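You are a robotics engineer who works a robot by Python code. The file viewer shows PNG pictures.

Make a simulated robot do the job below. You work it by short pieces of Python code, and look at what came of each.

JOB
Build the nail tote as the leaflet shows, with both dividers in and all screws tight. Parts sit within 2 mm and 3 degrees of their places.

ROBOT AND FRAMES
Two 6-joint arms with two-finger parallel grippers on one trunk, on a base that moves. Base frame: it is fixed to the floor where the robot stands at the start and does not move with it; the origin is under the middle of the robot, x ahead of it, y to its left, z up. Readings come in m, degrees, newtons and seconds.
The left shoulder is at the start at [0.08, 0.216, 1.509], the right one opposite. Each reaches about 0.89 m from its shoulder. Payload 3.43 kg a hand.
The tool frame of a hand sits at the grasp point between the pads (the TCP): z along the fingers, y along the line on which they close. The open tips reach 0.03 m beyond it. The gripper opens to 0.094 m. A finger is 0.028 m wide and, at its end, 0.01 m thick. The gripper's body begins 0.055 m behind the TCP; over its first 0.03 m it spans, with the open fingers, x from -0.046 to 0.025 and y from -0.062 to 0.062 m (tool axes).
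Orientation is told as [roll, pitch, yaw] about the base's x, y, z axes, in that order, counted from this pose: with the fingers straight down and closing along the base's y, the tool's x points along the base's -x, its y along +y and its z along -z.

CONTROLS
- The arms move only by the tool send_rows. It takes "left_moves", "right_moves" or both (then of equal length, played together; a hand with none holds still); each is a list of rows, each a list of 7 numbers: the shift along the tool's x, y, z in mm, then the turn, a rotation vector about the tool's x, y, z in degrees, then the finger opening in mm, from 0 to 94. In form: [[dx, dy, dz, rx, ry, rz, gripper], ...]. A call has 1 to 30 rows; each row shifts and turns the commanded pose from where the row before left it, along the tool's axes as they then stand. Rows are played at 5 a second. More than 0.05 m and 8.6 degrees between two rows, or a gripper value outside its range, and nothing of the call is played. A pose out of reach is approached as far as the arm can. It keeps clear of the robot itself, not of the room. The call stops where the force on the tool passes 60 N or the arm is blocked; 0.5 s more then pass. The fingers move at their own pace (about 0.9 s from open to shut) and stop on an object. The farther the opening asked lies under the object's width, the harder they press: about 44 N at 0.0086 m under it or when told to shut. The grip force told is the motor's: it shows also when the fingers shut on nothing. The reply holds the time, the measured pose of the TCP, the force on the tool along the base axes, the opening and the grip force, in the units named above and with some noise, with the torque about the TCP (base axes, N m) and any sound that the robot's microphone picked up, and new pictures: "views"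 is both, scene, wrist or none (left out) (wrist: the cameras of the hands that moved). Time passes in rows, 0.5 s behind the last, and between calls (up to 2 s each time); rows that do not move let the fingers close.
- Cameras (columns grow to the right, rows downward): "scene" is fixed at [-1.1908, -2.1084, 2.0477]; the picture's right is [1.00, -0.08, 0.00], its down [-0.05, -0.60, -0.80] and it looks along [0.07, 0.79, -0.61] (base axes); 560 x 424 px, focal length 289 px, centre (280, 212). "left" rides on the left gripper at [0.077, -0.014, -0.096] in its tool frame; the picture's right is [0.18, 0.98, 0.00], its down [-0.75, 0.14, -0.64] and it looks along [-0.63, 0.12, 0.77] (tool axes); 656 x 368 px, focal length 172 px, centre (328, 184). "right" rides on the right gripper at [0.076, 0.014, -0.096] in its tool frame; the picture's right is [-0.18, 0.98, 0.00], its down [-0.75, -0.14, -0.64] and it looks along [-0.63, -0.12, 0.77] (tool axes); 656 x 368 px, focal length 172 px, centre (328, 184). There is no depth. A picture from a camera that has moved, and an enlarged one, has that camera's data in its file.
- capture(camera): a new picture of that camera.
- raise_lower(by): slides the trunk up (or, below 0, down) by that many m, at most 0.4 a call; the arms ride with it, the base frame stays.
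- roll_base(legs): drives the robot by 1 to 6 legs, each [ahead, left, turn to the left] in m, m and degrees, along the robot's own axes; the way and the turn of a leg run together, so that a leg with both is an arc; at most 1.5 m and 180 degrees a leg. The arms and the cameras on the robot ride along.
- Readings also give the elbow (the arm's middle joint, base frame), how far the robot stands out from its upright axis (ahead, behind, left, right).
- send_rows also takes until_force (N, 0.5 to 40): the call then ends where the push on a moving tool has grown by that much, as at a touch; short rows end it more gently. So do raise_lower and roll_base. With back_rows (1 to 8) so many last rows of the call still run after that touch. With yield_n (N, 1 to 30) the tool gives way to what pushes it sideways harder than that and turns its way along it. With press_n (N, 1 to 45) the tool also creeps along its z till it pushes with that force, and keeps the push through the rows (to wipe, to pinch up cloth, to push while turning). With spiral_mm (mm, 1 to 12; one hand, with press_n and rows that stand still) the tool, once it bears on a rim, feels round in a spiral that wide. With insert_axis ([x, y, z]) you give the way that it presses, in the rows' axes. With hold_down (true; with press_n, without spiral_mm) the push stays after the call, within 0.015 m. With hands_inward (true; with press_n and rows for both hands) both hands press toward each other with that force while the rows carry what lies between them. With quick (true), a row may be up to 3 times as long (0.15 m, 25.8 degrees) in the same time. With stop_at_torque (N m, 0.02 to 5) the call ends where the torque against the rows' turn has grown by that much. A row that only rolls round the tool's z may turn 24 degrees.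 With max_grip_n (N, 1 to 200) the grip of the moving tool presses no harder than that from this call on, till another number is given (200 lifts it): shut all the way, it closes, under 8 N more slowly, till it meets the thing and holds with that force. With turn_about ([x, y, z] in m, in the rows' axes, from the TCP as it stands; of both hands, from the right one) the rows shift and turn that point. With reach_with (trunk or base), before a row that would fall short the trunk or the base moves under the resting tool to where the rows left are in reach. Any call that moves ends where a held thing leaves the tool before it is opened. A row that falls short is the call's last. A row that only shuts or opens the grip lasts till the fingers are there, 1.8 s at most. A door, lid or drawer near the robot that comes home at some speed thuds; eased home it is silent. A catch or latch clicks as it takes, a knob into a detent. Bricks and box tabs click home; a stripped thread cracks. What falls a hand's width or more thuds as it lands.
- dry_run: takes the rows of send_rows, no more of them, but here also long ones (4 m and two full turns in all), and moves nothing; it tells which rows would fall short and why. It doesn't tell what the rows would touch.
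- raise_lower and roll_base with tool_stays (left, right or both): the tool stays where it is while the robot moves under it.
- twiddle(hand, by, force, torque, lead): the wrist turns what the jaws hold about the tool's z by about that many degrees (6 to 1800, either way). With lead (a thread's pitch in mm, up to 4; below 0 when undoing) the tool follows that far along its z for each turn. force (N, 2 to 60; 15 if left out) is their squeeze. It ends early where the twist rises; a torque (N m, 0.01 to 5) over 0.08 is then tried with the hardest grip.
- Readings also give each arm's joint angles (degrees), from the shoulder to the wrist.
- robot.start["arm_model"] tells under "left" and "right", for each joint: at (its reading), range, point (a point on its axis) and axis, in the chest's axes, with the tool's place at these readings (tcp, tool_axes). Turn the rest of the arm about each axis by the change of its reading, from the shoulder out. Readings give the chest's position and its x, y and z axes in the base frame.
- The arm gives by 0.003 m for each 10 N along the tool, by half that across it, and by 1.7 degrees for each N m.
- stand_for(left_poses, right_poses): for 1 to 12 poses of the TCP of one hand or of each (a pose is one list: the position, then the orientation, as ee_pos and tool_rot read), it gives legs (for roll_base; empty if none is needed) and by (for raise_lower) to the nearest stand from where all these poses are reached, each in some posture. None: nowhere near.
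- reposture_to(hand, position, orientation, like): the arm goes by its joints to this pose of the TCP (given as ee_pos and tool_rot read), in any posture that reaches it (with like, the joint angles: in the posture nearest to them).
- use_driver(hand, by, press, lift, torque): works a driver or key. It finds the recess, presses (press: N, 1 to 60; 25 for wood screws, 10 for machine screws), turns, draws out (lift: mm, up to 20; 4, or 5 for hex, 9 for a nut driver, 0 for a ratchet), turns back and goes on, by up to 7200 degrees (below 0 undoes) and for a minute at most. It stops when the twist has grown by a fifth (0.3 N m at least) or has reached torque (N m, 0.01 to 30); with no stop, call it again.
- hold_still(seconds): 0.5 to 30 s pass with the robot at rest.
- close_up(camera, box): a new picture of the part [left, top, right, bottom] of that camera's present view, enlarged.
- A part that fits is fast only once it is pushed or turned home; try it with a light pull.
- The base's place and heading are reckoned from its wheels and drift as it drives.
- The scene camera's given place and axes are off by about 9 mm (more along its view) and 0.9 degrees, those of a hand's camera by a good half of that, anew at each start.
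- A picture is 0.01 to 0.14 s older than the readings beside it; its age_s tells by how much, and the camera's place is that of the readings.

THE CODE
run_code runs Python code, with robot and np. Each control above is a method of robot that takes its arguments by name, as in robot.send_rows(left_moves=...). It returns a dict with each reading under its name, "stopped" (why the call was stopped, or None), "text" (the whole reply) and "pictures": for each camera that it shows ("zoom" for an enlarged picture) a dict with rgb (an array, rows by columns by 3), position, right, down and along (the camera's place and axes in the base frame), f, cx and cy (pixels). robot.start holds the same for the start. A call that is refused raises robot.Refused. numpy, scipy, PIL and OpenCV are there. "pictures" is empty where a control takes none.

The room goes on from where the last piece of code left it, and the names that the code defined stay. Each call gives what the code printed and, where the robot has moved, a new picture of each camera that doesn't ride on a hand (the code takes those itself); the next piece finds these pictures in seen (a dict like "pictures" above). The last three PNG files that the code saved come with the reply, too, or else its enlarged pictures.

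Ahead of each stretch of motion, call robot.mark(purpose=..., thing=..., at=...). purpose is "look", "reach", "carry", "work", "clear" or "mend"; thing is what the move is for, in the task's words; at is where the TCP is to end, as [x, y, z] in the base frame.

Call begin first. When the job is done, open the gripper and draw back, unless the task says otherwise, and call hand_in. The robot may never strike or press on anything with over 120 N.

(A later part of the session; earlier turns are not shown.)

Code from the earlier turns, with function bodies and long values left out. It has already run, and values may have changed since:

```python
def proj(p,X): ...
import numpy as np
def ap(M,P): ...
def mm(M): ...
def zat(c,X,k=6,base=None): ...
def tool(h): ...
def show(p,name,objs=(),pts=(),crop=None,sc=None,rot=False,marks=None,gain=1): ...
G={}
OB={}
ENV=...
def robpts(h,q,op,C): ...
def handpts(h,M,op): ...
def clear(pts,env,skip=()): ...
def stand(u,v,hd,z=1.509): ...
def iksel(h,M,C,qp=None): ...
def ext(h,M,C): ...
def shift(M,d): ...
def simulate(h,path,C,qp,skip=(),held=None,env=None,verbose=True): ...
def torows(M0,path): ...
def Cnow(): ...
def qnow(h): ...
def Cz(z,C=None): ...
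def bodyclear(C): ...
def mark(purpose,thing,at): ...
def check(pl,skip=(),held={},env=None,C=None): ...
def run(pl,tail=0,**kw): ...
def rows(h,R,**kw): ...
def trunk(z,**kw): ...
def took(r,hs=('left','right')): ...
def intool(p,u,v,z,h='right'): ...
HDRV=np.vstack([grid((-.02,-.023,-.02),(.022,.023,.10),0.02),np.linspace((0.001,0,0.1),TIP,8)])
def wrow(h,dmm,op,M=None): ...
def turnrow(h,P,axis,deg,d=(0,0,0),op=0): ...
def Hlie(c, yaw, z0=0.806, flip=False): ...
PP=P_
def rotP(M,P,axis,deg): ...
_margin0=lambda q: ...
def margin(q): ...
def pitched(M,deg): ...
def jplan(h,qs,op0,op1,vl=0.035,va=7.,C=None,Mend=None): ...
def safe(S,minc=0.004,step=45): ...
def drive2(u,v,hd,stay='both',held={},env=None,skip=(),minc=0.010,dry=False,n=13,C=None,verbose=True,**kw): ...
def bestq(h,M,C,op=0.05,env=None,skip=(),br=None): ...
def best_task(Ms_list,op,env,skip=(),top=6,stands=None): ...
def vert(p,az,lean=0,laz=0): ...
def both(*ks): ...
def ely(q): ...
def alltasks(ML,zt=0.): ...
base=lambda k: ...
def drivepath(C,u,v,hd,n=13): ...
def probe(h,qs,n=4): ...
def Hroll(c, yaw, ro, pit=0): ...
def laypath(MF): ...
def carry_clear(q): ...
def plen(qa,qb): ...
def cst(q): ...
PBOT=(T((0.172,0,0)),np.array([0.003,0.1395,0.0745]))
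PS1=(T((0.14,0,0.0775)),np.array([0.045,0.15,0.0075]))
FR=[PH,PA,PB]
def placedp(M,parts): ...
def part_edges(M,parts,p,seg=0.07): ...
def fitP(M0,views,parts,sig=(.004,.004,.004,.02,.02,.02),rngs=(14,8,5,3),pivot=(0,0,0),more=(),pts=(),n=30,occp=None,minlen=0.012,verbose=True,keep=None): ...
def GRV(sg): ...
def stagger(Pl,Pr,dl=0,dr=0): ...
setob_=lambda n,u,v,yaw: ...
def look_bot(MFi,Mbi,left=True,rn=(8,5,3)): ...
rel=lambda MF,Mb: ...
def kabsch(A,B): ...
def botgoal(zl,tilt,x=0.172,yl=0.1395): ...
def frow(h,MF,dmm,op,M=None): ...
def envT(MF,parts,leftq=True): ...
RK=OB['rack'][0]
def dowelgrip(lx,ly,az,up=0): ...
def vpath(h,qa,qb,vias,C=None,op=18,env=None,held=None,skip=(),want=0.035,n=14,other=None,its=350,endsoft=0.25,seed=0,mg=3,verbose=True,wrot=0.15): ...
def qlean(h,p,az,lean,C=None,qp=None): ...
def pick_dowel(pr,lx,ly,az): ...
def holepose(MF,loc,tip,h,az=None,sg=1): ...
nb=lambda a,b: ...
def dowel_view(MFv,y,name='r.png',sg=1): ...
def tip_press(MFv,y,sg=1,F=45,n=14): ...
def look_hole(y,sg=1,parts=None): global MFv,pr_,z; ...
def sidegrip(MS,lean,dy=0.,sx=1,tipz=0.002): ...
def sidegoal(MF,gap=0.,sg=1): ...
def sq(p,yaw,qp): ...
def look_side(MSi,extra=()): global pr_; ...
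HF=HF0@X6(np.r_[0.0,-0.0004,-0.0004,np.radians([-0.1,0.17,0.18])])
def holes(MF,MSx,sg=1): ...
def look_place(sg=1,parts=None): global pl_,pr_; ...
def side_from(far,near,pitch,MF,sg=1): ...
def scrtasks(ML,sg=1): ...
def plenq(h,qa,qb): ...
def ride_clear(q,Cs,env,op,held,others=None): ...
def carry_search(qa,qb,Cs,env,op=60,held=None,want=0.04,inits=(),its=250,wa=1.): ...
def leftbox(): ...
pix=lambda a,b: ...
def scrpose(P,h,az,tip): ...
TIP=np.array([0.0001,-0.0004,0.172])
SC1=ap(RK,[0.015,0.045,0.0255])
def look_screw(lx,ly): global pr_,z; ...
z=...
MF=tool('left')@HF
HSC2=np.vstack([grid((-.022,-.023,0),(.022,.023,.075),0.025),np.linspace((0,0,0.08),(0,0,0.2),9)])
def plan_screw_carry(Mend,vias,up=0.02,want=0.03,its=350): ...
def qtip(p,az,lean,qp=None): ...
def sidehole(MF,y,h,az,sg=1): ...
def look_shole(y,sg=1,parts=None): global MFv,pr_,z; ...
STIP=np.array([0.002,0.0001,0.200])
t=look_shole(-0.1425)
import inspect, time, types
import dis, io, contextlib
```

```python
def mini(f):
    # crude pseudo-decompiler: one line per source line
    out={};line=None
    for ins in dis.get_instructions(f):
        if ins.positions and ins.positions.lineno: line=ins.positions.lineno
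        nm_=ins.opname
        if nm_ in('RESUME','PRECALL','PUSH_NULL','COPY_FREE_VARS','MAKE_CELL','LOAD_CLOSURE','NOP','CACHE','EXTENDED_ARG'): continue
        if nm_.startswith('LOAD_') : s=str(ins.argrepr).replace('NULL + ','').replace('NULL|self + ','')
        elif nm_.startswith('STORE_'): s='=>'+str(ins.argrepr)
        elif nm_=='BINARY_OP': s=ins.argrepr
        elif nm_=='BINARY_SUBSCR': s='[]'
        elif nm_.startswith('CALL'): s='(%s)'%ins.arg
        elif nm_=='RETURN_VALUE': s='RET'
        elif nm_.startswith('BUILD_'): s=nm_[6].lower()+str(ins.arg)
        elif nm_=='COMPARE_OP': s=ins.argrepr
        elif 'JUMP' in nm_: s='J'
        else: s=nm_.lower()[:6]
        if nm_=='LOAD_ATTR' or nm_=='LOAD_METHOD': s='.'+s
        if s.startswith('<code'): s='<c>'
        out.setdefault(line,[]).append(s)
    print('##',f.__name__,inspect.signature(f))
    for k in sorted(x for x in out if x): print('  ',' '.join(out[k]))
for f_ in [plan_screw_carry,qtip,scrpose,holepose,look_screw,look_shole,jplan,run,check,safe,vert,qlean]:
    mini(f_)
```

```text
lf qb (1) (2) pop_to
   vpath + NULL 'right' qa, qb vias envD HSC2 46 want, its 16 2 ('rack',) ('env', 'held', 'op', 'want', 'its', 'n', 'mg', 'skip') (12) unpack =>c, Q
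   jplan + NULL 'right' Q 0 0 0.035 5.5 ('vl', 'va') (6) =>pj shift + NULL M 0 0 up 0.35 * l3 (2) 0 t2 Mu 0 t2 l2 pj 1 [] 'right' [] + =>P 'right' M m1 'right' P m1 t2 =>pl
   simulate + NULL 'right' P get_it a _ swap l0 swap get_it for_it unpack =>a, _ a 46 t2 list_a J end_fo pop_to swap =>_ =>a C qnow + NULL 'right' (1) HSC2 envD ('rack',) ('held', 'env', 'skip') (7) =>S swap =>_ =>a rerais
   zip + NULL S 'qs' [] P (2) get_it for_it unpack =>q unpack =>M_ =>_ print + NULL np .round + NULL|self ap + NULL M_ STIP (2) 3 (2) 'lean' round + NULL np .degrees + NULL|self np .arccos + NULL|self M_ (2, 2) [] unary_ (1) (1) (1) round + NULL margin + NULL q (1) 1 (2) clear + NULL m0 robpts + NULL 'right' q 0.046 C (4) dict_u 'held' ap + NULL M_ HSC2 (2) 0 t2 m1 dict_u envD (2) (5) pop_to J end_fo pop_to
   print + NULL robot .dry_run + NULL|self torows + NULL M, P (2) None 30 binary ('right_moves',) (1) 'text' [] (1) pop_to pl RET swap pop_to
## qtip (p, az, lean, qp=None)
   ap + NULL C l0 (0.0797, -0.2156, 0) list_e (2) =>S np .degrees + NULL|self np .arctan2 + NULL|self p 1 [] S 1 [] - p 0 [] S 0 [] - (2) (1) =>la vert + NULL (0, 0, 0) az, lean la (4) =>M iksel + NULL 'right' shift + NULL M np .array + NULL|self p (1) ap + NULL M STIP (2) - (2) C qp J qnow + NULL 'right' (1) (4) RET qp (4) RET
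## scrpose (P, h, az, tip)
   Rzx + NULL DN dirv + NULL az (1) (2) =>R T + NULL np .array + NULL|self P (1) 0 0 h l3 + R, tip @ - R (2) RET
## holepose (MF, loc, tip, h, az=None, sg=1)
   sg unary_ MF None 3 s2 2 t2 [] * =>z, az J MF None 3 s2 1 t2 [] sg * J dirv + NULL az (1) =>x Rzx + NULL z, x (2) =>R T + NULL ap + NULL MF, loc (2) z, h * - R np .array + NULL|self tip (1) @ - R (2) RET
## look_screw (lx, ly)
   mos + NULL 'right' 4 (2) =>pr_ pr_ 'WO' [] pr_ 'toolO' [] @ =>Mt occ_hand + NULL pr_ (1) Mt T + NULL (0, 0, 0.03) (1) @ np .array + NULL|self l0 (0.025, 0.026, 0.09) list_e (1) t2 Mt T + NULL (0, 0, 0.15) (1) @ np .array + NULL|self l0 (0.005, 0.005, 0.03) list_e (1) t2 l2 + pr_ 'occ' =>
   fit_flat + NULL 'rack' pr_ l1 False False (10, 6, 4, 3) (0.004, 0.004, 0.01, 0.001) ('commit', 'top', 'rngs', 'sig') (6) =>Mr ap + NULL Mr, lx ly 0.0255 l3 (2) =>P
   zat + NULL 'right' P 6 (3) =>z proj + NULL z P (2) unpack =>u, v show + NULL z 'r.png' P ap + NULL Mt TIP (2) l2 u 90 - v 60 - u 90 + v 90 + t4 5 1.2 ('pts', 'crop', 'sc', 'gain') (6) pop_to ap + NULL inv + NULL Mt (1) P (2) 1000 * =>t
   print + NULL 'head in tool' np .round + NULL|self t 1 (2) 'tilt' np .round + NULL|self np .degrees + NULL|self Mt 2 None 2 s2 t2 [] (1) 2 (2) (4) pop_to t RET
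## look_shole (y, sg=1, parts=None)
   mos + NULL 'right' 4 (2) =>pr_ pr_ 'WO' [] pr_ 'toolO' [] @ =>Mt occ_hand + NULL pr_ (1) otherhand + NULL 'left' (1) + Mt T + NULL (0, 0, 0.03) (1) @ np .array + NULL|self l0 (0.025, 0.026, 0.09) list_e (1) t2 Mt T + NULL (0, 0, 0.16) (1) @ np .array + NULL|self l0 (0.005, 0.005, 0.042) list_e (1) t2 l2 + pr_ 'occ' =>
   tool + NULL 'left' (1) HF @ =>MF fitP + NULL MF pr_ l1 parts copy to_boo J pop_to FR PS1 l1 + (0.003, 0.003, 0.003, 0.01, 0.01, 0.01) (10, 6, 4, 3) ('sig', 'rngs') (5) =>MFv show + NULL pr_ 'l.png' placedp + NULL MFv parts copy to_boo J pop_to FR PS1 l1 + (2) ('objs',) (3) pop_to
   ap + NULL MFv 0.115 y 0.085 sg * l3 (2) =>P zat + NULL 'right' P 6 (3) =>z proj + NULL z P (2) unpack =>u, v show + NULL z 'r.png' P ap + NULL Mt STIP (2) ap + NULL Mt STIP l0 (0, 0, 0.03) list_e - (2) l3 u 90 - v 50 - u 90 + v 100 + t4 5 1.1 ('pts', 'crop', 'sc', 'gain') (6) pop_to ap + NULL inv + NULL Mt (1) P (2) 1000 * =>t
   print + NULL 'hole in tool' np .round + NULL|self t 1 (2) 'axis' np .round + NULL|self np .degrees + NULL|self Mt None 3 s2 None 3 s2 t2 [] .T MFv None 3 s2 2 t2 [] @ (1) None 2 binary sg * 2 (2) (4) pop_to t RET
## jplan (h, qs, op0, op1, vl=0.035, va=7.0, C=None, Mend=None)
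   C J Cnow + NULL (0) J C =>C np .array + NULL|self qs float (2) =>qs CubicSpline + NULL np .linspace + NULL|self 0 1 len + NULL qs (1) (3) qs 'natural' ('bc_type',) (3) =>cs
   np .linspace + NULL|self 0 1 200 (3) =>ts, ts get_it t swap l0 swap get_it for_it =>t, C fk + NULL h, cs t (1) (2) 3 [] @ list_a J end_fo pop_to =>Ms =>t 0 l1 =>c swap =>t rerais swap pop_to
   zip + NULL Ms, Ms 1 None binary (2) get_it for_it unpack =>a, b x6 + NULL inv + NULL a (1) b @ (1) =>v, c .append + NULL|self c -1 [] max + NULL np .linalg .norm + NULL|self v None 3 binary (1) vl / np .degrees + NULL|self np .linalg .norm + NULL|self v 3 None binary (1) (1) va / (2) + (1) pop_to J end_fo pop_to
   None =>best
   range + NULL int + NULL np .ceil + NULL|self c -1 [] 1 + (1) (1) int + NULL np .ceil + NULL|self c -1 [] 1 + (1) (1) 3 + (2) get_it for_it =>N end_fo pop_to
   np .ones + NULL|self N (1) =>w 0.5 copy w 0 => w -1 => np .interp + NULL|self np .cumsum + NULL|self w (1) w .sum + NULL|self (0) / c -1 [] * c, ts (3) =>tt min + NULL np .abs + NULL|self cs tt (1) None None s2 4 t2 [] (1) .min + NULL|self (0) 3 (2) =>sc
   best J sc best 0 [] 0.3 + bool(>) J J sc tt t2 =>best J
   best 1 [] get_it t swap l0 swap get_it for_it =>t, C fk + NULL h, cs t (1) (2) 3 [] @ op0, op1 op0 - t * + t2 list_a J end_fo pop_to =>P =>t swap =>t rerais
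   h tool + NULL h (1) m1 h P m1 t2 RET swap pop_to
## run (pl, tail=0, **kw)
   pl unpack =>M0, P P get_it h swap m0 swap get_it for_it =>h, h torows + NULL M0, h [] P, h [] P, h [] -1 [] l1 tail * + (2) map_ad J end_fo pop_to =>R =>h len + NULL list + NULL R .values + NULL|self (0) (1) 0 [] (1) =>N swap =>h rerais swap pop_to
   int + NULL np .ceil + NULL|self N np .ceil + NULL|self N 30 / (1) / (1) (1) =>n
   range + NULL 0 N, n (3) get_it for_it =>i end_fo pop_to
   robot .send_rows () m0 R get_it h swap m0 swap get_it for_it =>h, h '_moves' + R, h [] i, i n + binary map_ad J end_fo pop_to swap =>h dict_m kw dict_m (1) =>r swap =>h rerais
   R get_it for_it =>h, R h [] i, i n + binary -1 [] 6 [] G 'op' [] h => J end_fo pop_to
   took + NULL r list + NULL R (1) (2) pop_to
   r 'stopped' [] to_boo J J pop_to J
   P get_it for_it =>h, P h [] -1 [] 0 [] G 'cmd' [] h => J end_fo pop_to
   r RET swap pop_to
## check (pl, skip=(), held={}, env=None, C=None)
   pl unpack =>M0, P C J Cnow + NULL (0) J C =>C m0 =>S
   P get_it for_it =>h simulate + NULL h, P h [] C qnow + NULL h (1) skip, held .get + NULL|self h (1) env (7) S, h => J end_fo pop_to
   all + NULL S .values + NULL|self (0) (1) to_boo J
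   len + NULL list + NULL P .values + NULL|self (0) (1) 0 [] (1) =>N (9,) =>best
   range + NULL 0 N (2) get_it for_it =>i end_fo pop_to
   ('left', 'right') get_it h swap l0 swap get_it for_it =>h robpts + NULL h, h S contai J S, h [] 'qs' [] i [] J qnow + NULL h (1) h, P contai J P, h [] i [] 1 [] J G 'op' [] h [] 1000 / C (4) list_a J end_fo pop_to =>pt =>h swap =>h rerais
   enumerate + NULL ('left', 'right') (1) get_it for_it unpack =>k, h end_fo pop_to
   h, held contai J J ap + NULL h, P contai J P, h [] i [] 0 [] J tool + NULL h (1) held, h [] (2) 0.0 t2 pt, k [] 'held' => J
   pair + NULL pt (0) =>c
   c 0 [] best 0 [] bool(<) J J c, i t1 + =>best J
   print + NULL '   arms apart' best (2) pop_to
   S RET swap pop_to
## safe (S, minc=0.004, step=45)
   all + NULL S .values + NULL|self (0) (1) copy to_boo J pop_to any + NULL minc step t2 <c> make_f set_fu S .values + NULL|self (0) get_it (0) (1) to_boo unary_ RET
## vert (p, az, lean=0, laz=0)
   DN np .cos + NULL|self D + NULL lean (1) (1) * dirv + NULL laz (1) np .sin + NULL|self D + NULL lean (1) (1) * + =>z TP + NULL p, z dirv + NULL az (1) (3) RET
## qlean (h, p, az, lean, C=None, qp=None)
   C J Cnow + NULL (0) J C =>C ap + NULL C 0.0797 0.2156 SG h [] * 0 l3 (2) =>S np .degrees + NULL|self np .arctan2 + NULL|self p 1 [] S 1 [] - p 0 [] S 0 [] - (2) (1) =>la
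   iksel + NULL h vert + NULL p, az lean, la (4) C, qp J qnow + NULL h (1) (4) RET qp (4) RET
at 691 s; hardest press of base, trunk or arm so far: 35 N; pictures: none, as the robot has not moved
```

```python
for f_ in [vpath,simulate,drive2,iksel,envT,leftbox]:
    mini(f_)
```

```text
## vpath (h, qa, qb, vias, C=None, op=18, env=None, held=None, skip=(), want=0.035, n=14, other=None, its=350, endsoft=0.25, seed=0, mg=3, verbose=True, wrot=0.15)
   C J Cnow + NULL (0) J C =>C env copy to_boo J pop_to ENV =>env np .linspace + NULL|self 0 1 n 1 + (3) =>ts len + NULL vias (1) =>K
   K qa qb ts t4 <c> make_f set_fu =>Q
   C env h held op other skip t7 <c> make_f set_fu =>cl
   cl qa (1) cl qb (1) swap =>ca =>cb fk + NULL h qa (2) 3 [] None 3 s2 3 t2 [] fk + NULL h qb (2) 3 [] None 3 s2 3 t2 [] swap =>pa =>pb
   (1000000000.0,) Q ca cb cl endsoft h mg pa pb want wrot t11 <c> make_f set_fu set_fu =>cost
   np .random .default_rng + NULL|self seed (1) =>rng np .array + NULL|self vias float (2) =>V cost V (1) =>best 7.0 =>s
   range + NULL its (1) get_it for_it =>it end_fo pop_to
   rng .normal + NULL|self V .shape ('size',) (1) s * rng .random + NULL|self V .shape (1) 0.3 < * =>d cost V d + best (2) =>c
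   c best bool(<) J c =>best V d + =>V
   it its 7 // % its 7 // 1 - bool(==) J J s 0.72 *= =>s J
   verbose to_boo J print + NULL 'vpath cost %.3f' best % 'ends %.3f %.3f' ca cb t2 % (2) pop_to
   best Q V (1) t2 RET
## simulate (h, path, C, qp, skip=(), held=None, env=None, verbose=True)
   env copy to_boo J pop_to ENV =>env (9, None) =>worst 999 =>mg 0 =>mj l0 =>qs 0 =>ex
   enumerate + NULL path (1) get_it for_it unpack =>i unpack =>M, op end_fo pop_to
   iksel + NULL h, M C, qp (4) =>q max + NULL ex ext + NULL h, M C (3) (2) =>ex
   q J
   verbose to_boo J print + NULL h 'row' i 'out of reach' round + NULL ext + NULL h, M C (3) 3 (2) (5) pop_to
   pop_to return
   qp J max + NULL mj np .abs + NULL|self q qp - (1) .max + NULL|self (0) (2) =>mj
   q =>qp, qs .append + NULL|self q (1) pop_to
   margin + NULL q (1) mg bool(<) J margin + NULL q (1) =>mg, i np .round + NULL|self q (1) t2 =>qm
   robpts + NULL h q op 1000 / C (4) =>pts
   held J ap + NULL M, held (2) 0.0 t2 pts 'held' =>
   clear + NULL pts env, skip (3) =>c
   c 0 [] worst 0 [] bool(<) J J c 0 [] c 1 [] i t3 =>worst J
   verbose to_boo J print + NULL h len + NULL path (1) 'rows; margin %.1f' mg % qm 'max step %.0f' mj % 'ext %.3f' ex % 'clear' worst 'end q' np .round + NULL|self qp (1) (10) pop_to
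   dict + NULL qp, qs mg, worst mj, ex ('q', 'qs', 'margin', 'clear', 'step', 'ext') (6) RET
## drive2 (u, v, hd, stay='both', held={}, env=None, skip=(), minc=0.01, dry=False, n=13, C=None, verbose=True, **kw)
   C J Cnow + NULL (0) J C =>C np .degrees + NULL|self np .arctan2 + NULL|self C (1, 0) [] C (0, 0) [] (2) (1) =>h0 D + NULL hd, h0 - (1) =>th
   Rz + NULL h0 (1) .T np .array + NULL|self u, C (0, 3) [] - v, C (1, 3) [] - 0 l3 (1) @ =>d
   <c> make_f =>V
   np .linalg .solve + NULL|self V th (1) d None 2 binary (2) =>w (9,) =>worst (999,) =>mg SG get_it h swap m0 swap get_it for_it =>h h qnow + NULL h (1) map_ad J end_fo pop_to =>q =>h SG get_it h swap m0 swap get_it for_it =>h h tool + NULL h (1) map_ad J end_fo pop_to =>M =>h 0 =>ex (9,) =>apart swap =>h rerais swap pop_to swap =>h rerais swap pop_to
   np .linspace + NULL|self 0 1 n (3) get_it for_it =>t end_fo pop_to
   T + NULL C None 3 s2 3 t2 [] Rz + NULL h0 (1) np .r_ V th t * (1) w @ t * 0 t2 [] @ + Rz + NULL h0 np .degrees + NULL|self th (1) t * + (1) (2) =>Ct bodyclear + NULL Ct (1) l1 =>cs l0 =>pp
   SG get_it for_it =>h end_fo pop_to
   stay h 'both' t2 contai =>st
   st to_boo J
   iksel + NULL h M h [] Ct q h [] (4) q h => max + NULL ex ext + NULL h M h [] Ct (3) (2) =>ex
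   q h [] J RuntimeError + NULL h ' out of reach at %.2f' t % + (1) raise_
   margin + NULL q h [] (1) mg 0 [] bool(<) J round + NULL margin + NULL q h [] (1) 1 (2) h round + NULL t 2 (2) np .round + NULL|self q h [] (1) t4 =>mg
   robpts + NULL h q h [] G 'r' [] h '_grip_width' + [] Ct (4) =>pts
   h held contai J ap + NULL st to_boo J M h [] J Ct inv + NULL C (1) @ M h [] @ held h [] (2) 0.0 t2 pts 'held' =>
   cs .append + NULL|self clear + NULL pts env copy to_boo J pop_to ENV skip (3) h t1 + (1) pop_to pp .append + NULL|self pts (1) pop_to J
   pair + NULL pp (0) =>a a 0 [] apart 0 [] bool(<) J a J apart =>apart
   cs get_it for_it =>c end_fo pop_to J
   c 0 [] worst 0 [] bool(<) J J c round + NULL t 2 (2) t1 + =>worst J
   print + NULL 'drive leg' np .round + NULL|self w 3 (2) round + NULL np .degrees + NULL|self th (1) 1 (2) 'worst' worst 'margin' mg 'ext %.3f' ex % 'apart' apart SG get_it h swap m0 swap get_it for_it =>h h np .round + NULL|self q h [] (1) map_ad J end_fo pop_to swap =>h (11) pop_to swap =>h rerais
   dry to_boo J return
   worst 0 [] minc bool(<) J mg 0 [] 0 bool(<) J ex 0.676 bool(>) J apart 0 [] 0.01 bool(<) J RuntimeError + NULL 'drive not safe' (1) raise_
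   stay to_boo J stay, kw 'tool_stays' =>
   took + NULL robot .roll_base () 'legs' float + NULL w 0 [] (1) float + NULL w 1 [] (1) float + NULL np .degrees + NULL|self th (1) (1) l3 l1 m1 kw dict_m (1) (1) =>r print + NULL '   base now' mm + NULL Cnow + NULL (0) (1) (2) pop_to r RET swap pop_to
## iksel (h, M, C, qp=None)
   ik + NULL h inv + NULL C (1) M @ (2) get_it q swap l0 swap get_it for_it =>q abs + NULL q 0 [] (1) 125 bool(<) J J q list_a J end_fo pop_to =>s =>q swap =>q rerais swap pop_to
   s to_boo J return
   qp J max + NULL s margin ('key',) (2) RET
   s get_it q swap l0 swap get_it for_it =>q qp q qp - 180 + 360 % + 180 - list_a J end_fo pop_to =>s =>q swap =>q rerais
   min + NULL s qp t1 <c> make_f set_fu ('key',) (2) RET swap pop_to
## envT (MF, parts, leftq=True)
   ENV .items + NULL|self (0) get_it k v swap m0 swap get_it for_it unpack =>k, v k, v map_ad J end_fo pop_to =>e =>k =>v swap =>v =>k rerais
   enumerate + NULL parts (1) get_it for_it unpack =>i unpack =>a, h MF, a @ h t2 e 't%d' i % => J end_fo pop_to
   e RET swap pop_to
## leftbox ()
   tool + NULL 'left' (1) =>M 'lh' M T + NULL (0.03, 0, -0.11) (1) @ np .array + NULL|self l0 (0.08, 0.062, 0.14) list_e (1) t2 m1 RET
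at 691 s; hardest press of base, trunk or arm so far: 35 N; pictures: none, as the robot has not moved
```

```python
for f_ in [robpts,handpts,clear,margin,_margin0,ely,ext,stand,Cz,Hlie,pitched,rotP,bestq,best_task,took,rows,trunk,wrow,turnrow,drivepath,ride_clear,bodyclear]:
    mini(f_)
```

```text
## robpts (h, q, op, C)
   fk + NULL h, q (2) unpack =>S, E =>W, M =>F m0 =>out
   ap + NULL C np .linspace + NULL|self S, E 12 (3) (2) 0.058 t2 out 'upper' => ap + NULL C np .linspace + NULL|self E, W 14 (3) F None None s2 0 t2 [] np .linspace + NULL|self 0.03 0 14 (3) None None s2 None t2 [] * - (2) 0.043 t2 out 'fore' => ap + NULL C, W l1 (2) 0.05 t2 out 'wrist' =>
   out .update + NULL|self handpts + NULL h, C M @ op (3) (1) pop_to out RET
## handpts (h, M, op)
   op 2 / =>o -0.016 SG h [] * =>cy
   np .vstack + NULL|self grid + NULL -0.014 o 0.005 t3 0.014 o 0.01 + 0.03 t3 (2) grid + NULL -0.015 o -0.055 t3 0.015 o 0.016 + 0.005 t3 (2) l2 (1) =>f
   ap + NULL M np .linspace + NULL|self (0, 0, -0.19) (0, 0, -0.12) 4 (3) (2) 0.044 t2 ap + NULL M _body (2) 0.0 t2 ap + NULL M 0.087 cy -0.108 t3 0.06 cy -0.12 t3 l2 (2) 0.021 t2 ap + NULL M np .vstack + NULL|self f, f l0 (1, -1, 1) list_e * l2 (1) (2) 0.0 t2 ('neck', 'body', 'cam', 'fing') c4 RET
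## clear (pts, env, skip=())
   (9, None) =>best
   pts .items + NULL|self (0) get_it for_it unpack =>n unpack =>P, r end_fo pop_to
   env .items + NULL|self (0) get_it for_it unpack =>e, b end_fo pop_to J
   n, e t2 skip contai J e, skip contai J J
   sdist + NULL P, b (2) .min + NULL|self (0) r - =>d
   d, best 0 [] bool(<) J J round + NULL float + NULL d (1) 4 (2) n, e t2 t2 =>best J
   best RET
## margin (q)
   min + NULL _margin0 + NULL q (1) ely + NULL q (1) 0.178 - 400 * (2) RET
## <lambda> (q)
   float + NULL np .min + NULL|self np .minimum + NULL|self q LIM None None s2 0 t2 [] - LIM None None s2 1 t2 [] q - (2) (1) (1) RET
## ely (q)
   L1 np .sin + NULL|self D + NULL q 1 [] O2 + (1) (1) * =>r 0.2156 r np .sin + NULL|self D + NULL q 0 [] (1) (1) * + =>y 0.0797 r np .cos + NULL|self D + NULL q 0 [] (1) (1) * + =>x
   x 0.085 bool(<) J y RET 0.14 np .hypot + NULL|self max + NULL y 0.14 - 0 (2) x 0.085 - (2) + RET
## ext (h, M, C)
   np .linalg .norm + NULL|self inv + NULL C (1) M @ T + NULL 0 0 LT unary_ t3 (1) @ None 3 s2 3 t2 [] 0.0797 0.2156 SG h [] * 0 l3 - (1) RET
## stand (u, v, hd, z=1.509)
   T + NULL u, v z t3 Rz + NULL hd (1) (2) RET
## Cz (z, C=None)
   C J C0 J C .copy + NULL|self (0) =>C, z C (2, 3) => C RET
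## Hlie (c, yaw, z0=0.806, flip=False)
   dirv + NULL yaw (1) =>x, flip to_boo J DN J UP =>zz T + NULL c 0 [] c 1 [] z0 0.07 + t3 np .stack + NULL|self x np .cross + NULL|self zz, x (2) zz l3 1 (2) (2) RET
## pitched (M, deg)
   T + NULL M None 3 s2 3 t2 [] Ra + NULL np .cross + NULL|self M None 3 s2 2 t2 [] UP (2) deg (2) M None 3 s2 None 3 s2 t2 [] @ (2) RET
## rotP (M, P, axis, deg)
   T + NULL P (1) T + NULL Ra + NULL axis, deg (2) ('R',) (1) @ T + NULL np .array + NULL|self P (1) unary_ (1) @ M @ RET
## bestq (h, M, C, op=0.05, env=None, skip=(), br=None)
   None =>out
   ik + NULL h inv + NULL C (1) M @ (2) get_it for_it =>q end_fo pop_to
   br J q 4 [] br * 0 bool(<) J J
   abs + NULL q 0 [] (1) 107 bool(>) J J
   margin + NULL q (1) =>mg
   mg 0 bool(<) J J
   clear + NULL robpts + NULL h, q op, C (4) env copy to_boo J pop_to ENV skip (3) =>c
   out J mg, out 1 [] bool(>) J J q, mg c t3 =>out J
   out RET
## best_task (Ms_list, op, env, skip=(), top=6, stands=None)
   l0 =>R
   stands copy to_boo J pop_to ST get_it for_it =>st end_fo pop_to
   stand + NULL st (0) =>Cs None =>bb
   enumerate + NULL Ms_list (1) get_it for_it unpack =>j, Ms_ end_fo pop_to
   any + NULL Cs t1 <c> make_f set_fu Ms_ get_it (0) (1) to_boo J J
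   Ms_ get_it M swap l0 swap get_it for_it =>M bestq + NULL 'right' M Cs op, env skip -1 ('br',) (7) list_a J end_fo pop_to =>bs =>M swap =>M rerais swap pop_to
   all + NULL bs (1) to_boo J J
   min + NULL min + NULL <c> make_f bs get_it (0) (1) 0.5 * 0.01 + min + NULL <c> make_f bs get_it (0) (1) (2) =>sc
   bb J sc, bb 0 [] bool(>) J J round + NULL sc 4 (2) st, j bs get_it b swap l0 swap get_it for_it =>b np .round + NULL|self b 0 [] (1) .astype + NULL|self int (1) .tolist + NULL|self (0) list_a J end_fo pop_to swap =>b 0 [] min + NULL <c> make_f bs get_it (0) (1) t5 =>bb J swap =>b rerais
   bb to_boo J J R .append + NULL|self bb (1) pop_to J
   R .sort + NULL|self <c> make_f ('key',) (1) pop_to R RET swap pop_to
## took (r, hs=('left', 'right'))
   _took + NULL r, hs (2) pop_to
   'left_ee_pos' r contai J 'right_ee_pos' r contai J
   G 'log' [] .append + NULL|self ('left', 'right') get_it h swap m0 swap get_it for_it =>h, h pose + NULL r, h (2) snap + NULL h (1) 'toolO' [] chest + NULL r (1) fk + NULL h q6 + NULL r, h (2) (2) 3 [] @ t3 map_ad J end_fo pop_to swap =>h (1) pop_to swap =>h rerais
   r RET swap pop_to
## rows (h, R, **kw)
   robot .send_rows () m0 h '_moves' + R get_it x a swap l0 swap get_it for_it =>x, x get_it a swap l0 swap get_it for_it =>a float + NULL a (1) list_a J end_fo pop_to swap =>a list_a J end_fo pop_to swap =>a =>x m1 dict_m kw dict_m (1) =>r float + NULL R -1 [] 6 [] (1) G 'op' [] h => took + NULL r, h l1 (2) RET swap pop_to swap =>a rerais swap pop_to swap =>a =>x rerais
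## trunk (z, **kw)
   took + NULL robot .raise_lower () 'by' float + NULL round + NULL z G 'r' [] 'chest position' [] 2 [] - 4 (2) (1) m1 kw dict_m (1) (1) RET
## wrow (h, dmm, op, M=None)
   M J tool + NULL h (1) J M =>M list + NULL M None 3 s2 None 3 s2 t2 [] .T np .array + NULL|self dmm float (2) @ (1) 0 0 0 op l4 + RET
## turnrow (h, P, axis, deg, d=(0, 0, 0), op=0)
   tool + NULL h (1) =>M shift + NULL T + NULL P (1) T + NULL Ra + NULL axis, deg (2) ('R',) (1) @ T + NULL np .array + NULL|self P (1) unary_ (1) @ M @ np .array + NULL|self d (1) 1000 / (2) =>M2 torows + NULL M, M2 op t2 l1 (2) 0 [] RET
## drivepath (C, u, v, hd, n=13)
   np .degrees + NULL|self np .arctan2 + NULL|self C (1, 0) [] C (0, 0) [] (2) (1) =>h0 D + NULL hd, h0 - (1) =>th Rz + NULL h0 (1) .T np .array + NULL|self u, C (0, 3) [] - v, C (1, 3) [] - 0 l3 (1) @ =>d
   <c> make_f =>V
   np .linalg .solve + NULL|self V th (1) d None 2 binary (2) =>w np .linspace + NULL|self 0 1 n (3) get_it t swap l0 swap get_it for_it =>t T + NULL C None 3 s2 3 t2 [] Rz + NULL h0 (1) np .r_ V th, t * (1) w @ t * 0 t2 [] @ + Rz + NULL h0 np .degrees + NULL|self th (1) t * + (1) (2) list_a J end_fo pop_to swap =>t RET swap pop_to swap =>t rerais
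## ride_clear (q, Cs, env, op, held, others=None)
   (9, None) =>c
   enumerate + NULL Cs (1) get_it for_it unpack =>i, Ct end_fo pop_to
   robpts + NULL 'right' q, op 1000 / Ct (4) =>pts
   held J ap + NULL Ct fk + NULL 'right' q (2) 3 [] @ held (2) 0.0 t2 pts 'held' =>
   min + NULL c clear + NULL pts, env (2) (2) =>c J
   c RET
## bodyclear (C)
   clear + NULL bodypts + NULL C (1) m0 ENV dict_u LEGS dict_u (2) RET
at 691 s; hardest press of base, trunk or arm so far: 35 N; pictures: none, as the robot has not moved
```

```python
C=Cnow(); MF=tool('left')@HF
print('RK',mm(RK), OB['rack'][1], 'SC1',SC1, 'TIP',TIP)
envD={**envT(MF,FR+[PBOT,PS1]),**leftbox()}
for lx,ly in [(-0.015,0.045),(0.015,-0.015),(-0.015,-0.015)]:
    P=ap(RK,(lx,ly,0.0255))
    for az in (175,):
        M=scrpose(P,0.010,az,TIP); q=iksel('right',M,C,qnow('right'))
        print(lx,ly,P,np.round(q),margin(q),ext('right',M,C),clear(robpts('right',q,0.046,C),envD))
print(HDRV.min(0),HDRV.max(0),HSC2.min(0),HSC2.max(0))
mini(plan_screw_carry)
```

```text
RK [ 64.9  181.81 815.52   0.     0.    -0.1 ] [0.03   0.0901 0.0155] SC1 [0.08   0.2268 0.841 ] TIP [ 0.0001 -0.0004  0.172 ]
-0.015 0.045 [0.05   0.2268 0.841 ] [  31.   13.   95.    0. -108.  -42.] 6.697495319855975 0.5151537209649538 (0.143, ('fing', 'rack'))
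0.015 -0.015 [0.0799 0.1668 0.841 ] [  33.   24.   80.    0. -103.  -44.] 11.666353239357917 0.5706017421501449 (0.143, ('fing', 'rack'))
-0.015 -0.015 [0.0499 0.1668 0.841 ] [  36.   21.   84.    0. -105.  -47.] 9.952048308768937 0.5540578730171023 (0.143, ('fing', 'rack'))
[-0.02  -0.023 -0.02 ] [0.022 0.023 0.172] [-0.022 -0.023  0.   ] [0.022 0.023 0.2  ]
## plan_screw_carry (Mend, vias, up=0.02, want=0.03, its=350)
   tool + NULL 'right' (1) =>M shift + NULL M 0 0 up l3 (2) =>Mu iksel + NULL 'right' Mu C qnow + NULL 'right' (1) (4) =>qa iksel + NULL 'right' Mend C qa (4) =>qb print + NULL np .round + NULL|self qa (1) np .round + NULL|self qb (1) (2) pop_to
   vpath + NULL 'right' qa, qb vias envD HSC2 46 want, its 16 2 ('rack',) ('env', 'held', 'op', 'want', 'its', 'n', 'mg', 'skip') (12) unpack =>c, Q
   jplan + NULL 'right' Q 0 0 0.035 5.5 ('vl', 'va') (6) =>pj shift + NULL M 0 0 up 0.35 * l3 (2) 0 t2 Mu 0 t2 l2 pj 1 [] 'right' [] + =>P 'right' M m1 'right' P m1 t2 =>pl
   simulate + NULL 'right' P get_it a _ swap l0 swap get_it for_it unpack =>a, _ a 46 t2 list_a J end_fo pop_to swap =>_ =>a C qnow + NULL 'right' (1) HSC2 envD ('rack',) ('held', 'env', 'skip') (7) =>S swap =>_ =>a rerais
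   zip + NULL S 'qs' [] P (2) get_it for_it unpack =>q unpack =>M_ =>_ print + NULL np .round + NULL|self ap + NULL M_ STIP (2) 3 (2) 'lean' round + NULL np .degrees + NULL|self np .arccos + NULL|self M_ (2, 2) [] unary_ (1) (1) (1) round + NULL margin + NULL q (1) 1 (2) clear + NULL m0 robpts + NULL 'right' q 0.046 C (4) dict_u 'held' ap + NULL M_ HSC2 (2) 0 t2 m1 dict_u envD (2) (5) pop_to J end_fo pop_to
   print + NULL robot .dry_run + NULL|self torows + NULL M, P (2) None 30 binary ('right_moves',) (1) 'text' [] (1) pop_to pl RET swap pop_to
at 691 s; hardest press of base, trunk or arm so far: 35 N; pictures: none, as the robot has not moved
```

```python
def plan_carry(Mend,vias,held,tip,env,up=0.02,want=0.03,its=350,skip=('rack',),vl=0.04,va=6.5,n=16,op=46,opc=0,show_=True,h='right'):
    C=Cnow(); M=tool(h); Mu=shift(M,[0,0,up])
    qa=iksel(h,Mu,C,qnow(h)); qb=iksel(h,Mend,C,vias[-1] if len(vias) else qa)
    print(np.round(qa),np.round(qb))
    if len(vias): c,Q=vpath(h,qa,qb,vias,env=env,held=held,op=op,want=want,its=its,n=n,mg=2,skip=skip)
    else: Q=np.linspace(qa,qb,5)
    pj=jplan(h,Q,opc,opc,vl=vl,va=va)
    P=([(shift(M,[0,0,up*0.35]),opc),(Mu,opc)] if up>0 else [])+pj[1][h]
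    S=simulate(h,[(a,op) for a,_ in P],C,qnow(h),held=held,env=env,skip=skip)
    if show_:
        for q,(M_,_) in zip(S['qs'],P):
            pts=robpts(h,q,op/1000,C)
            if held is not None: pts['held']=(ap(M_,held),0.0)
            print(np.round(ap(M_,tip),3),'lean',round(np.degrees(np.arccos(min(1,-M_[2,2])))),round(margin(q),1),clear(pts,env))
    R=torows(M,P)
    print(len(R),robot.dry_run(**{h+'_moves':R[:30]})['text'])
    return ({h:M},{h:P})
SC2=ap(RK,(-0.015,0.045,0.0255))
Mend=scrpose(SC2,0.010,175,TIP)
vias=[qtip((0.19,0.75,0.95),180,15),qtip((0.10,0.5,0.87),178,20)]
print(vias)
pl=plan_carry(Mend,vias,HDRV,TIP,envD)
```

```text
[array([ -41.4626,   12.3638,  118.6705,    0.0329, -115.9839,   25.9685]), array([ -8.998 , -20.8256, 134.9298,   0.0006, -94.0569,  -5.6264])]
[ -41.   53.   51.    0. -104.   25.] [  31.   13.   95.    0. -108.  -42.]
vpath cost 0.921 ends 0.017 0.051
right 23 rows; margin 3.1 (6, array([ -33.,   19.,  111.,   12., -112.,   28.])) max step 16 ext 0.649 clear (0.0035, ('held', 't4'), 0) end q [  31.   13.   95.    0. -108.  -42.]
[0.326 0.805 0.966] lean 0 13.3 (0.0035, ('held', 't4'))
[0.326 0.805 0.979] lean 0 11.3 (0.0165, ('held', 't4'))
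[0.324 0.81  0.981] lean 3 9.9 (0.0187, ('held', 't4'))
[0.312 0.813 0.989] lean 9 7.1 (0.0266, ('held', 't4'))
[0.29  0.807 0.998] lean 15 4.8 (0.0324, ('held', 'leaf'))
[0.268 0.792 1.002] lean 18 3.5 (0.038, ('held', 'leaf'))
[0.245 0.772 1.003] lean 21 3.1 (0.0456, ('held', 'leaf'))
[0.223 0.747 0.999] lean 23 3.5 (0.0463, ('held', 'leaf'))
[0.203 0.719 0.992] lean 24 4.5 (0.0596, ('held', 'leaf'))
[0.182 0.687 0.982] lean 24 6.1 (0.0733, ('held', 'leaf'))
[0.162 0.653 0.972] lean 24 8.0 (0.0866, ('held', 'leaf'))
[0.141 0.617 0.96 ] lean 23 9.8 (0.0996, ('held', 'leaf'))
[0.12  0.578 0.946] lean 22 8.0 (0.1123, ('held', 'leaf'))
[0.098 0.537 0.93 ] lean 21 7.7 (0.1147, ('held', 'side1'))
[0.08  0.495 0.911] lean 19 9.4 (0.0952, ('held', 'side1'))
[0.069 0.455 0.89 ] lean 16 13.4 (0.074, ('held', 'side1'))
[0.064 0.417 0.871] lean 13 12.2 (0.0551, ('held', 'side1'))
[0.063 0.381 0.856] lean 11 12.5 (0.0406, ('held', 'side1'))
[0.063 0.346 0.847] lean 8 12.7 (0.0312, ('held', 'side1'))
[0.062 0.311 0.842] lean 6 11.0 (0.0304, ('held', 'side1'))
[0.059 0.277 0.843] lean 3 9.3 (0.0025, ('held', 'rack'))
[0.054 0.243 0.847] lean 1 7.5 (-0.0027, ('held', 'rack'))
[0.05  0.227 0.851] lean 0 6.7 (0.001, ('held', 'rack'))
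23 every row is in reach
at 691 s; hardest press of base, trunk or arm so far: 35 N; pictures: scene
```

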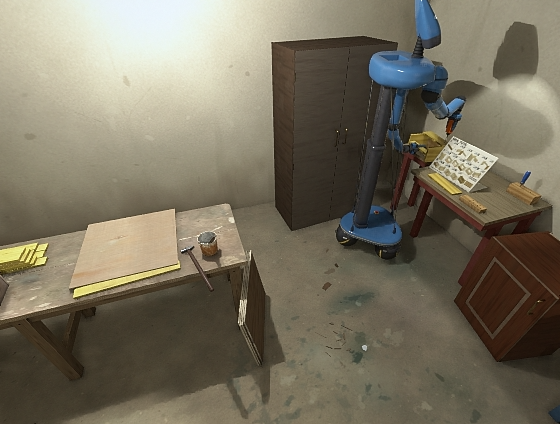

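```python
Mend2=scrpose(SC2+np.array([0,0.008,0]),0.026,175,TIP)
vias=[qtip((0.20,0.74,0.98),180,20),qtip((0.08,0.47,0.92),178,15)]
pl=plan_carry(Mend2,vias,HDRV,TIP,envD,skip=(),want=0.03)
pl[1]['right'][-1]=(scrpose(SC2+np.array([0,0.004,0]),0.020,175,TIP),0)
pl[1]['right'].append((Mend,0))
for M_,_ in pl[1]['right'][-6:]: print(ap(M_,TIP))
```

```text
[ -41.   53.   51.    0. -104.   25.] [  30.   13.   98.    0. -111.  -41.]
vpath cost 0.959 ends 0.017 0.017
right 23 rows; margin 2.4 (18, array([  15.,    2.,  123.,    1., -113.,  -16.])) max step 12 ext 0.649 clear (0.0035, ('held', 't4'), 0) end q [  30.   13.   98.    0. -111.  -41.]
[0.326 0.805 0.966] lean 0 13.3 (0.0035, ('held', 't4'))
[0.326 0.805 0.979] lean 0 11.3 (0.0165, ('held', 't4'))
[0.336 0.806 0.985] lean 3 11.1 (0.0226, ('held', 't4'))
[0.351 0.805 1.001] lean 9 10.7 (0.0385, ('held', 't4'))
[0.361 0.8   1.021] lean 16 10.3 (0.0326, ('held', 'leaf'))
[0.364 0.787 1.045] lean 22 9.8 (0.0316, ('held', 'leaf'))
[0.359 0.766 1.07 ] lean 28 9.2 (0.0407, ('held', 'leaf'))
[0.349 0.739 1.09 ] lean 33 8.6 (0.0322, ('held', 'leaf'))
[0.335 0.707 1.104] lean 36 8.0 (0.0338, ('held', 'leaf'))
[0.32  0.669 1.108] lean 37 7.4 (0.0338, ('held', 'leaf'))
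[0.303 0.628 1.103] lean 37 6.7 (0.034, ('held', 'leaf'))
[0.285 0.585 1.09 ] lean 36 6.0 (0.0403, ('held', 'leaf'))
[0.266 0.544 1.072] lean 34 5.3 (0.0494, ('held', 'leaf'))
[0.244 0.503 1.051] lean 31 4.7 (0.0584, ('held', 'leaf'))
[0.221 0.466 1.028] lean 28 4.0 (0.0683, ('held', 'leaf'))
[0.195 0.431 1.003] lean 24 3.5 (0.0792, ('held', 'leaf'))
[0.167 0.398 0.978] lean 20 3.0 (0.0912, ('held', 'leaf'))
[0.14  0.368 0.953] lean 16 2.6 (0.1035, ('held', 'leaf'))
[0.113 0.34  0.929] lean 12 2.4 (0.1027, ('held', 'rack'))
[0.091 0.311 0.906] lean 8 2.5 (0.0672, ('held', 'rack'))
[0.073 0.281 0.888] lean 5 2.8 (0.0382, ('held', 'rack'))
[0.058 0.25  0.873] lean 2 3.3 (0.023, ('held', 'rack'))
[0.05  0.235 0.867] lean 0 3.6 (0.017, ('held', 'rack'))
23 every row is in reach
[0.1132 0.3397 0.9286]
[0.0906 0.3108 0.9065]
[0.0727 0.2809 0.8877]
[0.0577 0.2502 0.873 ]
[0.05   0.2308 0.861 ]
[0.05   0.2268 0.851 ]
at 691 s; hardest press of base, trunk or arm so far: 35 N; pictures: scene
```

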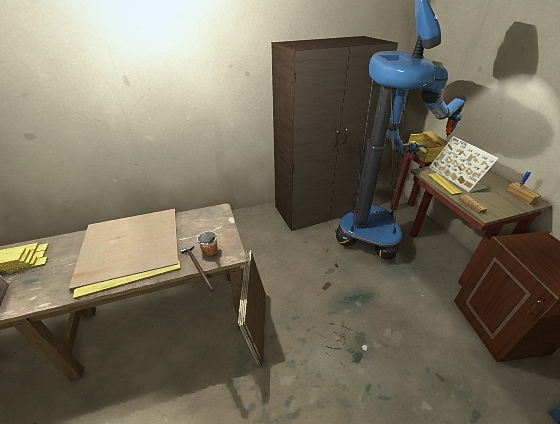

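```python
vias=[qtip((0.19,0.75,0.95),180,15),qtip((0.10,0.5,0.87),178,20)]
pl=plan_carry(Mend,vias,HDRV,TIP,envD,show_=False)
P=pl[1]['right']; pe=ap(Mend,TIP); P2=[]
for M_,o in P:
    t=ap(M_,TIP); d=np.hypot(*(t-pe)[:2]); zmin=pe[2]+min(0.03,0.45*d) if d<0.35 else 0
    P2.append((shift(M_,[0,0,max(0,zmin-t[2])]),o))
pl=(pl[0],{'right':P2})
S=simulate('right',[(a,46) for a,_ in P2],C,qnow('right'),held=HDRV,env=envD)
for (M_,_),q in zip(P2[-10:],S['qs'][-10:]): print(ap(M_,TIP),round(margin(q),1))
print(robot.dry_run(right_moves=torows(pl[0]['right'],P2))['text'])
```

```text
[ -41.   53.   51.    0. -104.   25.] [  31.   13.   95.    0. -108.  -42.]
vpath cost 0.921 ends 0.017 0.051
right 23 rows; margin 3.1 (6, array([ -33.,   19.,  111.,   12., -112.,   28.])) max step 16 ext 0.649 clear (0.0035, ('held', 't4'), 0) end q [  31.   13.   95.    0. -108.  -42.]
23 every row is in reach
right 23 rows; margin 3.1 (6, array([ -33.,   19.,  111.,   12., -112.,   28.])) max step 16 ext 0.649 clear (0.001, ('held', 'rack'), 22) end q [  31.   13.   95.    0. -108.  -42.]
[0.0985 0.5371 0.9303] 7.7
[0.0801 0.4954 0.9107] 9.4
[0.0687 0.455  0.8895] 13.4
[0.0641 0.4174 0.881 ] 12.4
[0.0631 0.3814 0.881 ] 9.4
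[0.063  0.3461 0.881 ] 6.3
[0.0622 0.3111 0.881 ] 4.0
[0.0595 0.2767 0.8739] 3.8
[0.0539 0.2431 0.8586] 5.6
[0.05   0.2268 0.851 ] 6.7
every row is in reach
at 691 s; hardest press of base, trunk or arm so far: 35 N; pictures: scene
```

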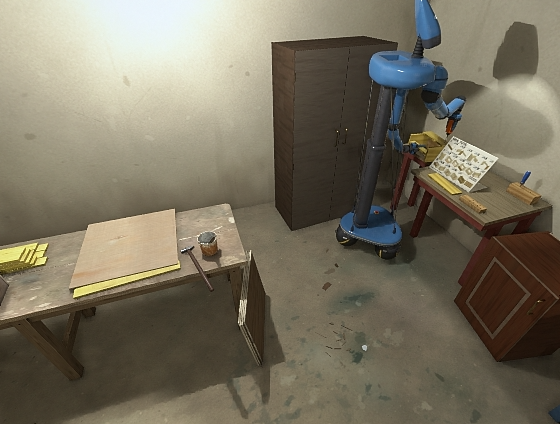

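```python
mark('reach','second screw for the front side',Mend[:3,3])
r=run(pl,tail=1)
print(r['stopped'],r['right_force'] if 'right_force' in r else '', mm(tool('right')))
t=look_screw(-0.015,0.045)
```

```text
t 695.8 stopped: None | chest z 1.507
   right tcp [  49.   225.3 1022.6] F [ 0.3  0.1 -4.2] Tq [ 0.02  0.03 -0.01] w 46.1 g 43.3 q [  31.   13.   95.   -0. -109.  -42.]
None [0.3, 0.2, -4.2] [  48.98  225.27 1022.57   -8.3  -179.45    0.2 ]
fit n 95 median px 0.04 inliers 0.99
rack [ 66.58 181.18 814.12   0.     0.    -0.1 ] moved [ 1.69 -0.63 -0.   -1.4 ] sd [0.04 0.04 0.03 0.12]
head in tool [ -3.7   1.6 182.9] tilt [ 0.35 -0.14]
at 696 s; hardest press of base, trunk or arm so far: 35 N; pictures: scene, r.png
```

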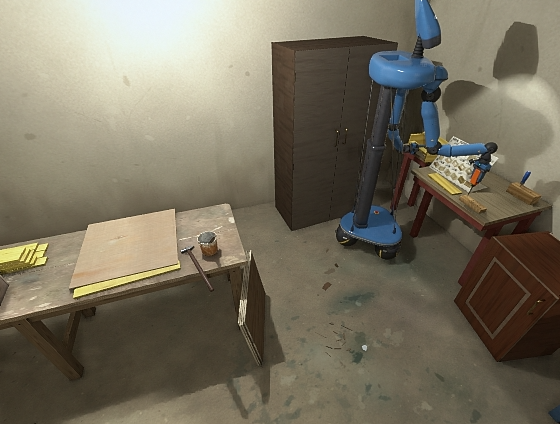

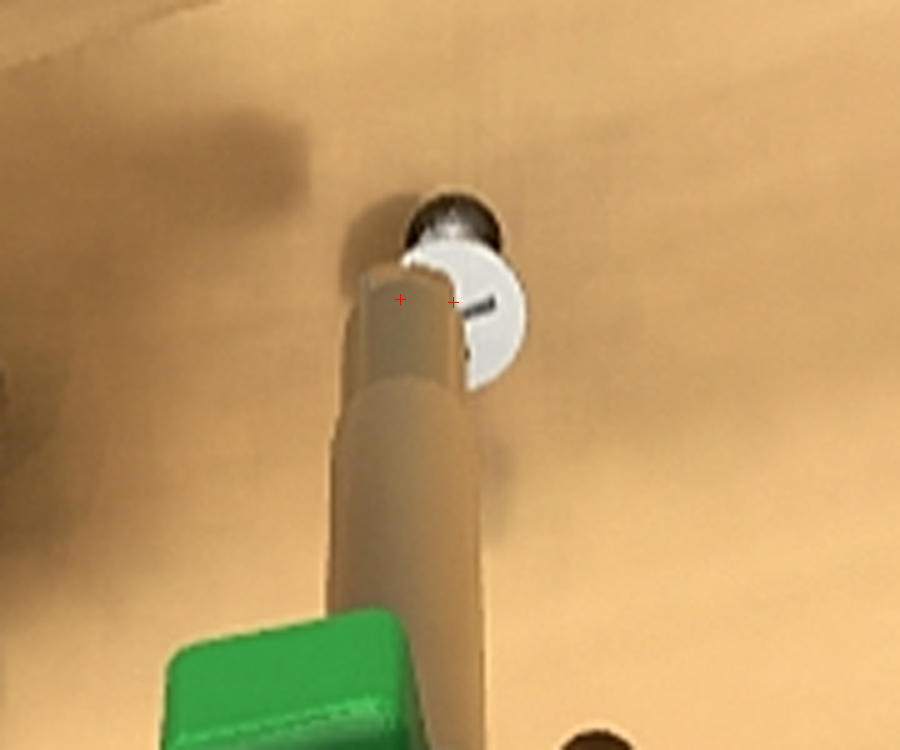

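```python
Mt=tool('right')
Pw=ap(z['WO']@z['toolO'],t/1000); u,v=proj(z,Pw)
print(intool(z,u+0.6,v+3.0,0.1829))
mark('work','second screw',ap(tool('right'),(-0.005,0.002,0.003)))
rows('right',[[-4.8,2.0,2.5,0,0,0,0],[0,0,0,0,0,0,0]])
t=look_screw(-0.015,0.045)
```

```text
[-0.0045  0.0016  0.1829]
t 696.3 stopped: None | chest z 1.507
   right tcp [  54.4  228.8 1020.7] F [ 0.4  0.1 -3.3] Tq [0.01 0.03 0.01] w 46.1 g 43.7 q [  30.   14.   94.   -0. -108.  -41.]
fit n 96 median px 0.05 inliers 1.00
rack [ 66.21 182.09 815.18   0.     0.    -0.17] moved [ 1.31  0.28 -0.07 -0.34] sd [0.03 0.04 0.03 0.12]
head in tool [  2.   -1.6 180. ] tilt [ 0.31 -0.1 ]
at 696 s; hardest press of base, trunk or arm so far: 35 N; pictures: scene, r.png
```

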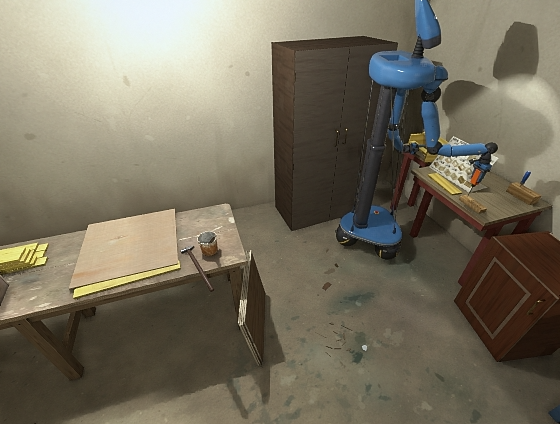

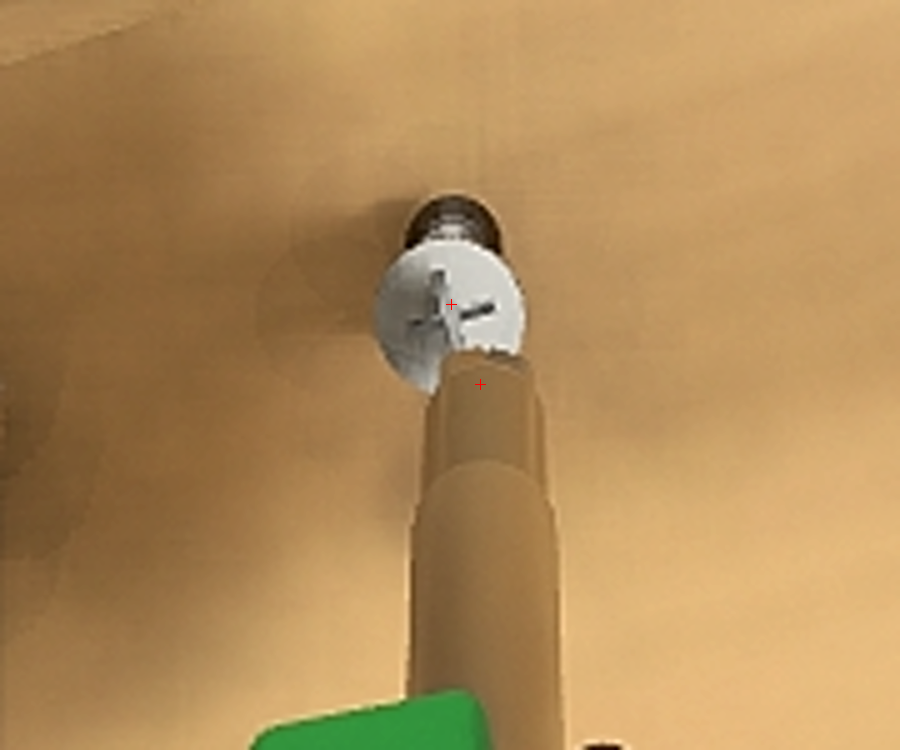

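```python
mark('work','pick up the second screw on the bit',tool('right')[:3,3]+np.array([0,0,0.012]))
r=took(robot.use_driver(hand='right',by=90,press=6,lift=20),['right']); print(r['text'][-700:])
Mt=tool('right'); z=zat('right',ap(Mt,(0,0,0.19)),6); u,v=proj(z,ap(Mt,(0,0,0.19)))
show(z,'r.png',pts=[ap(Mt,STIP),ap(Mt,TIP)],crop=(u-100,v-90,u+100,v+90),sc=4,gain=1.2)
```

```text
t 725.7 stopped: None | chest z 1.507
   right tcp [  52.2  225.6 1029.1] F [-0.4 -0.4 -3.4] Tq [-0.02  0.02 -0.02] w 46.1 g 43.3 q [  31.   14.   95.    0. -109.  -42.]
   > turned: 0.0
bow: [-0.0235, 0.1347, 1.1441]
right_ee_pos: [0.3181, -0.537, 1.0276]
right_tool_rot: [0.4, -0.2, 7.3]
right_force: [-0.3, -0.5, -3.4]
right_mean force: [0.09, 0.11, -3.04]
right_wrist_torque: [-0.02, 0.02, -0.02]
right_grip_width: 0.0461
right_grip_force: 43.3
right_joint angles: [30.9, 13.9, 0.0, 95.2, 0.5, -109.1, -41.7]
right_elbow: [0.0586, -0.3601, 1.164]
trunk travel left (down, up): [-0.839, 0.001]
robot x, y, heading: [-0.1044, -0.0711, -3.8]
stands out: [0.507, 0.411, 0.409, 0.491]
chest position: [-0.1067, -0.072, 1.507]
chest axes: [[0.998, -0.0638, -0.0007], [0.0638, 0.998, 0.0], [0.0007, -0.0001, 1.0]]
hardest press of base, trunk or arm so far: 35 N
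stops so far: 1
turned: 0.0
at 726 s; hardest press of base, trunk or arm so far: 35 N; pictures: scene, r.png
```

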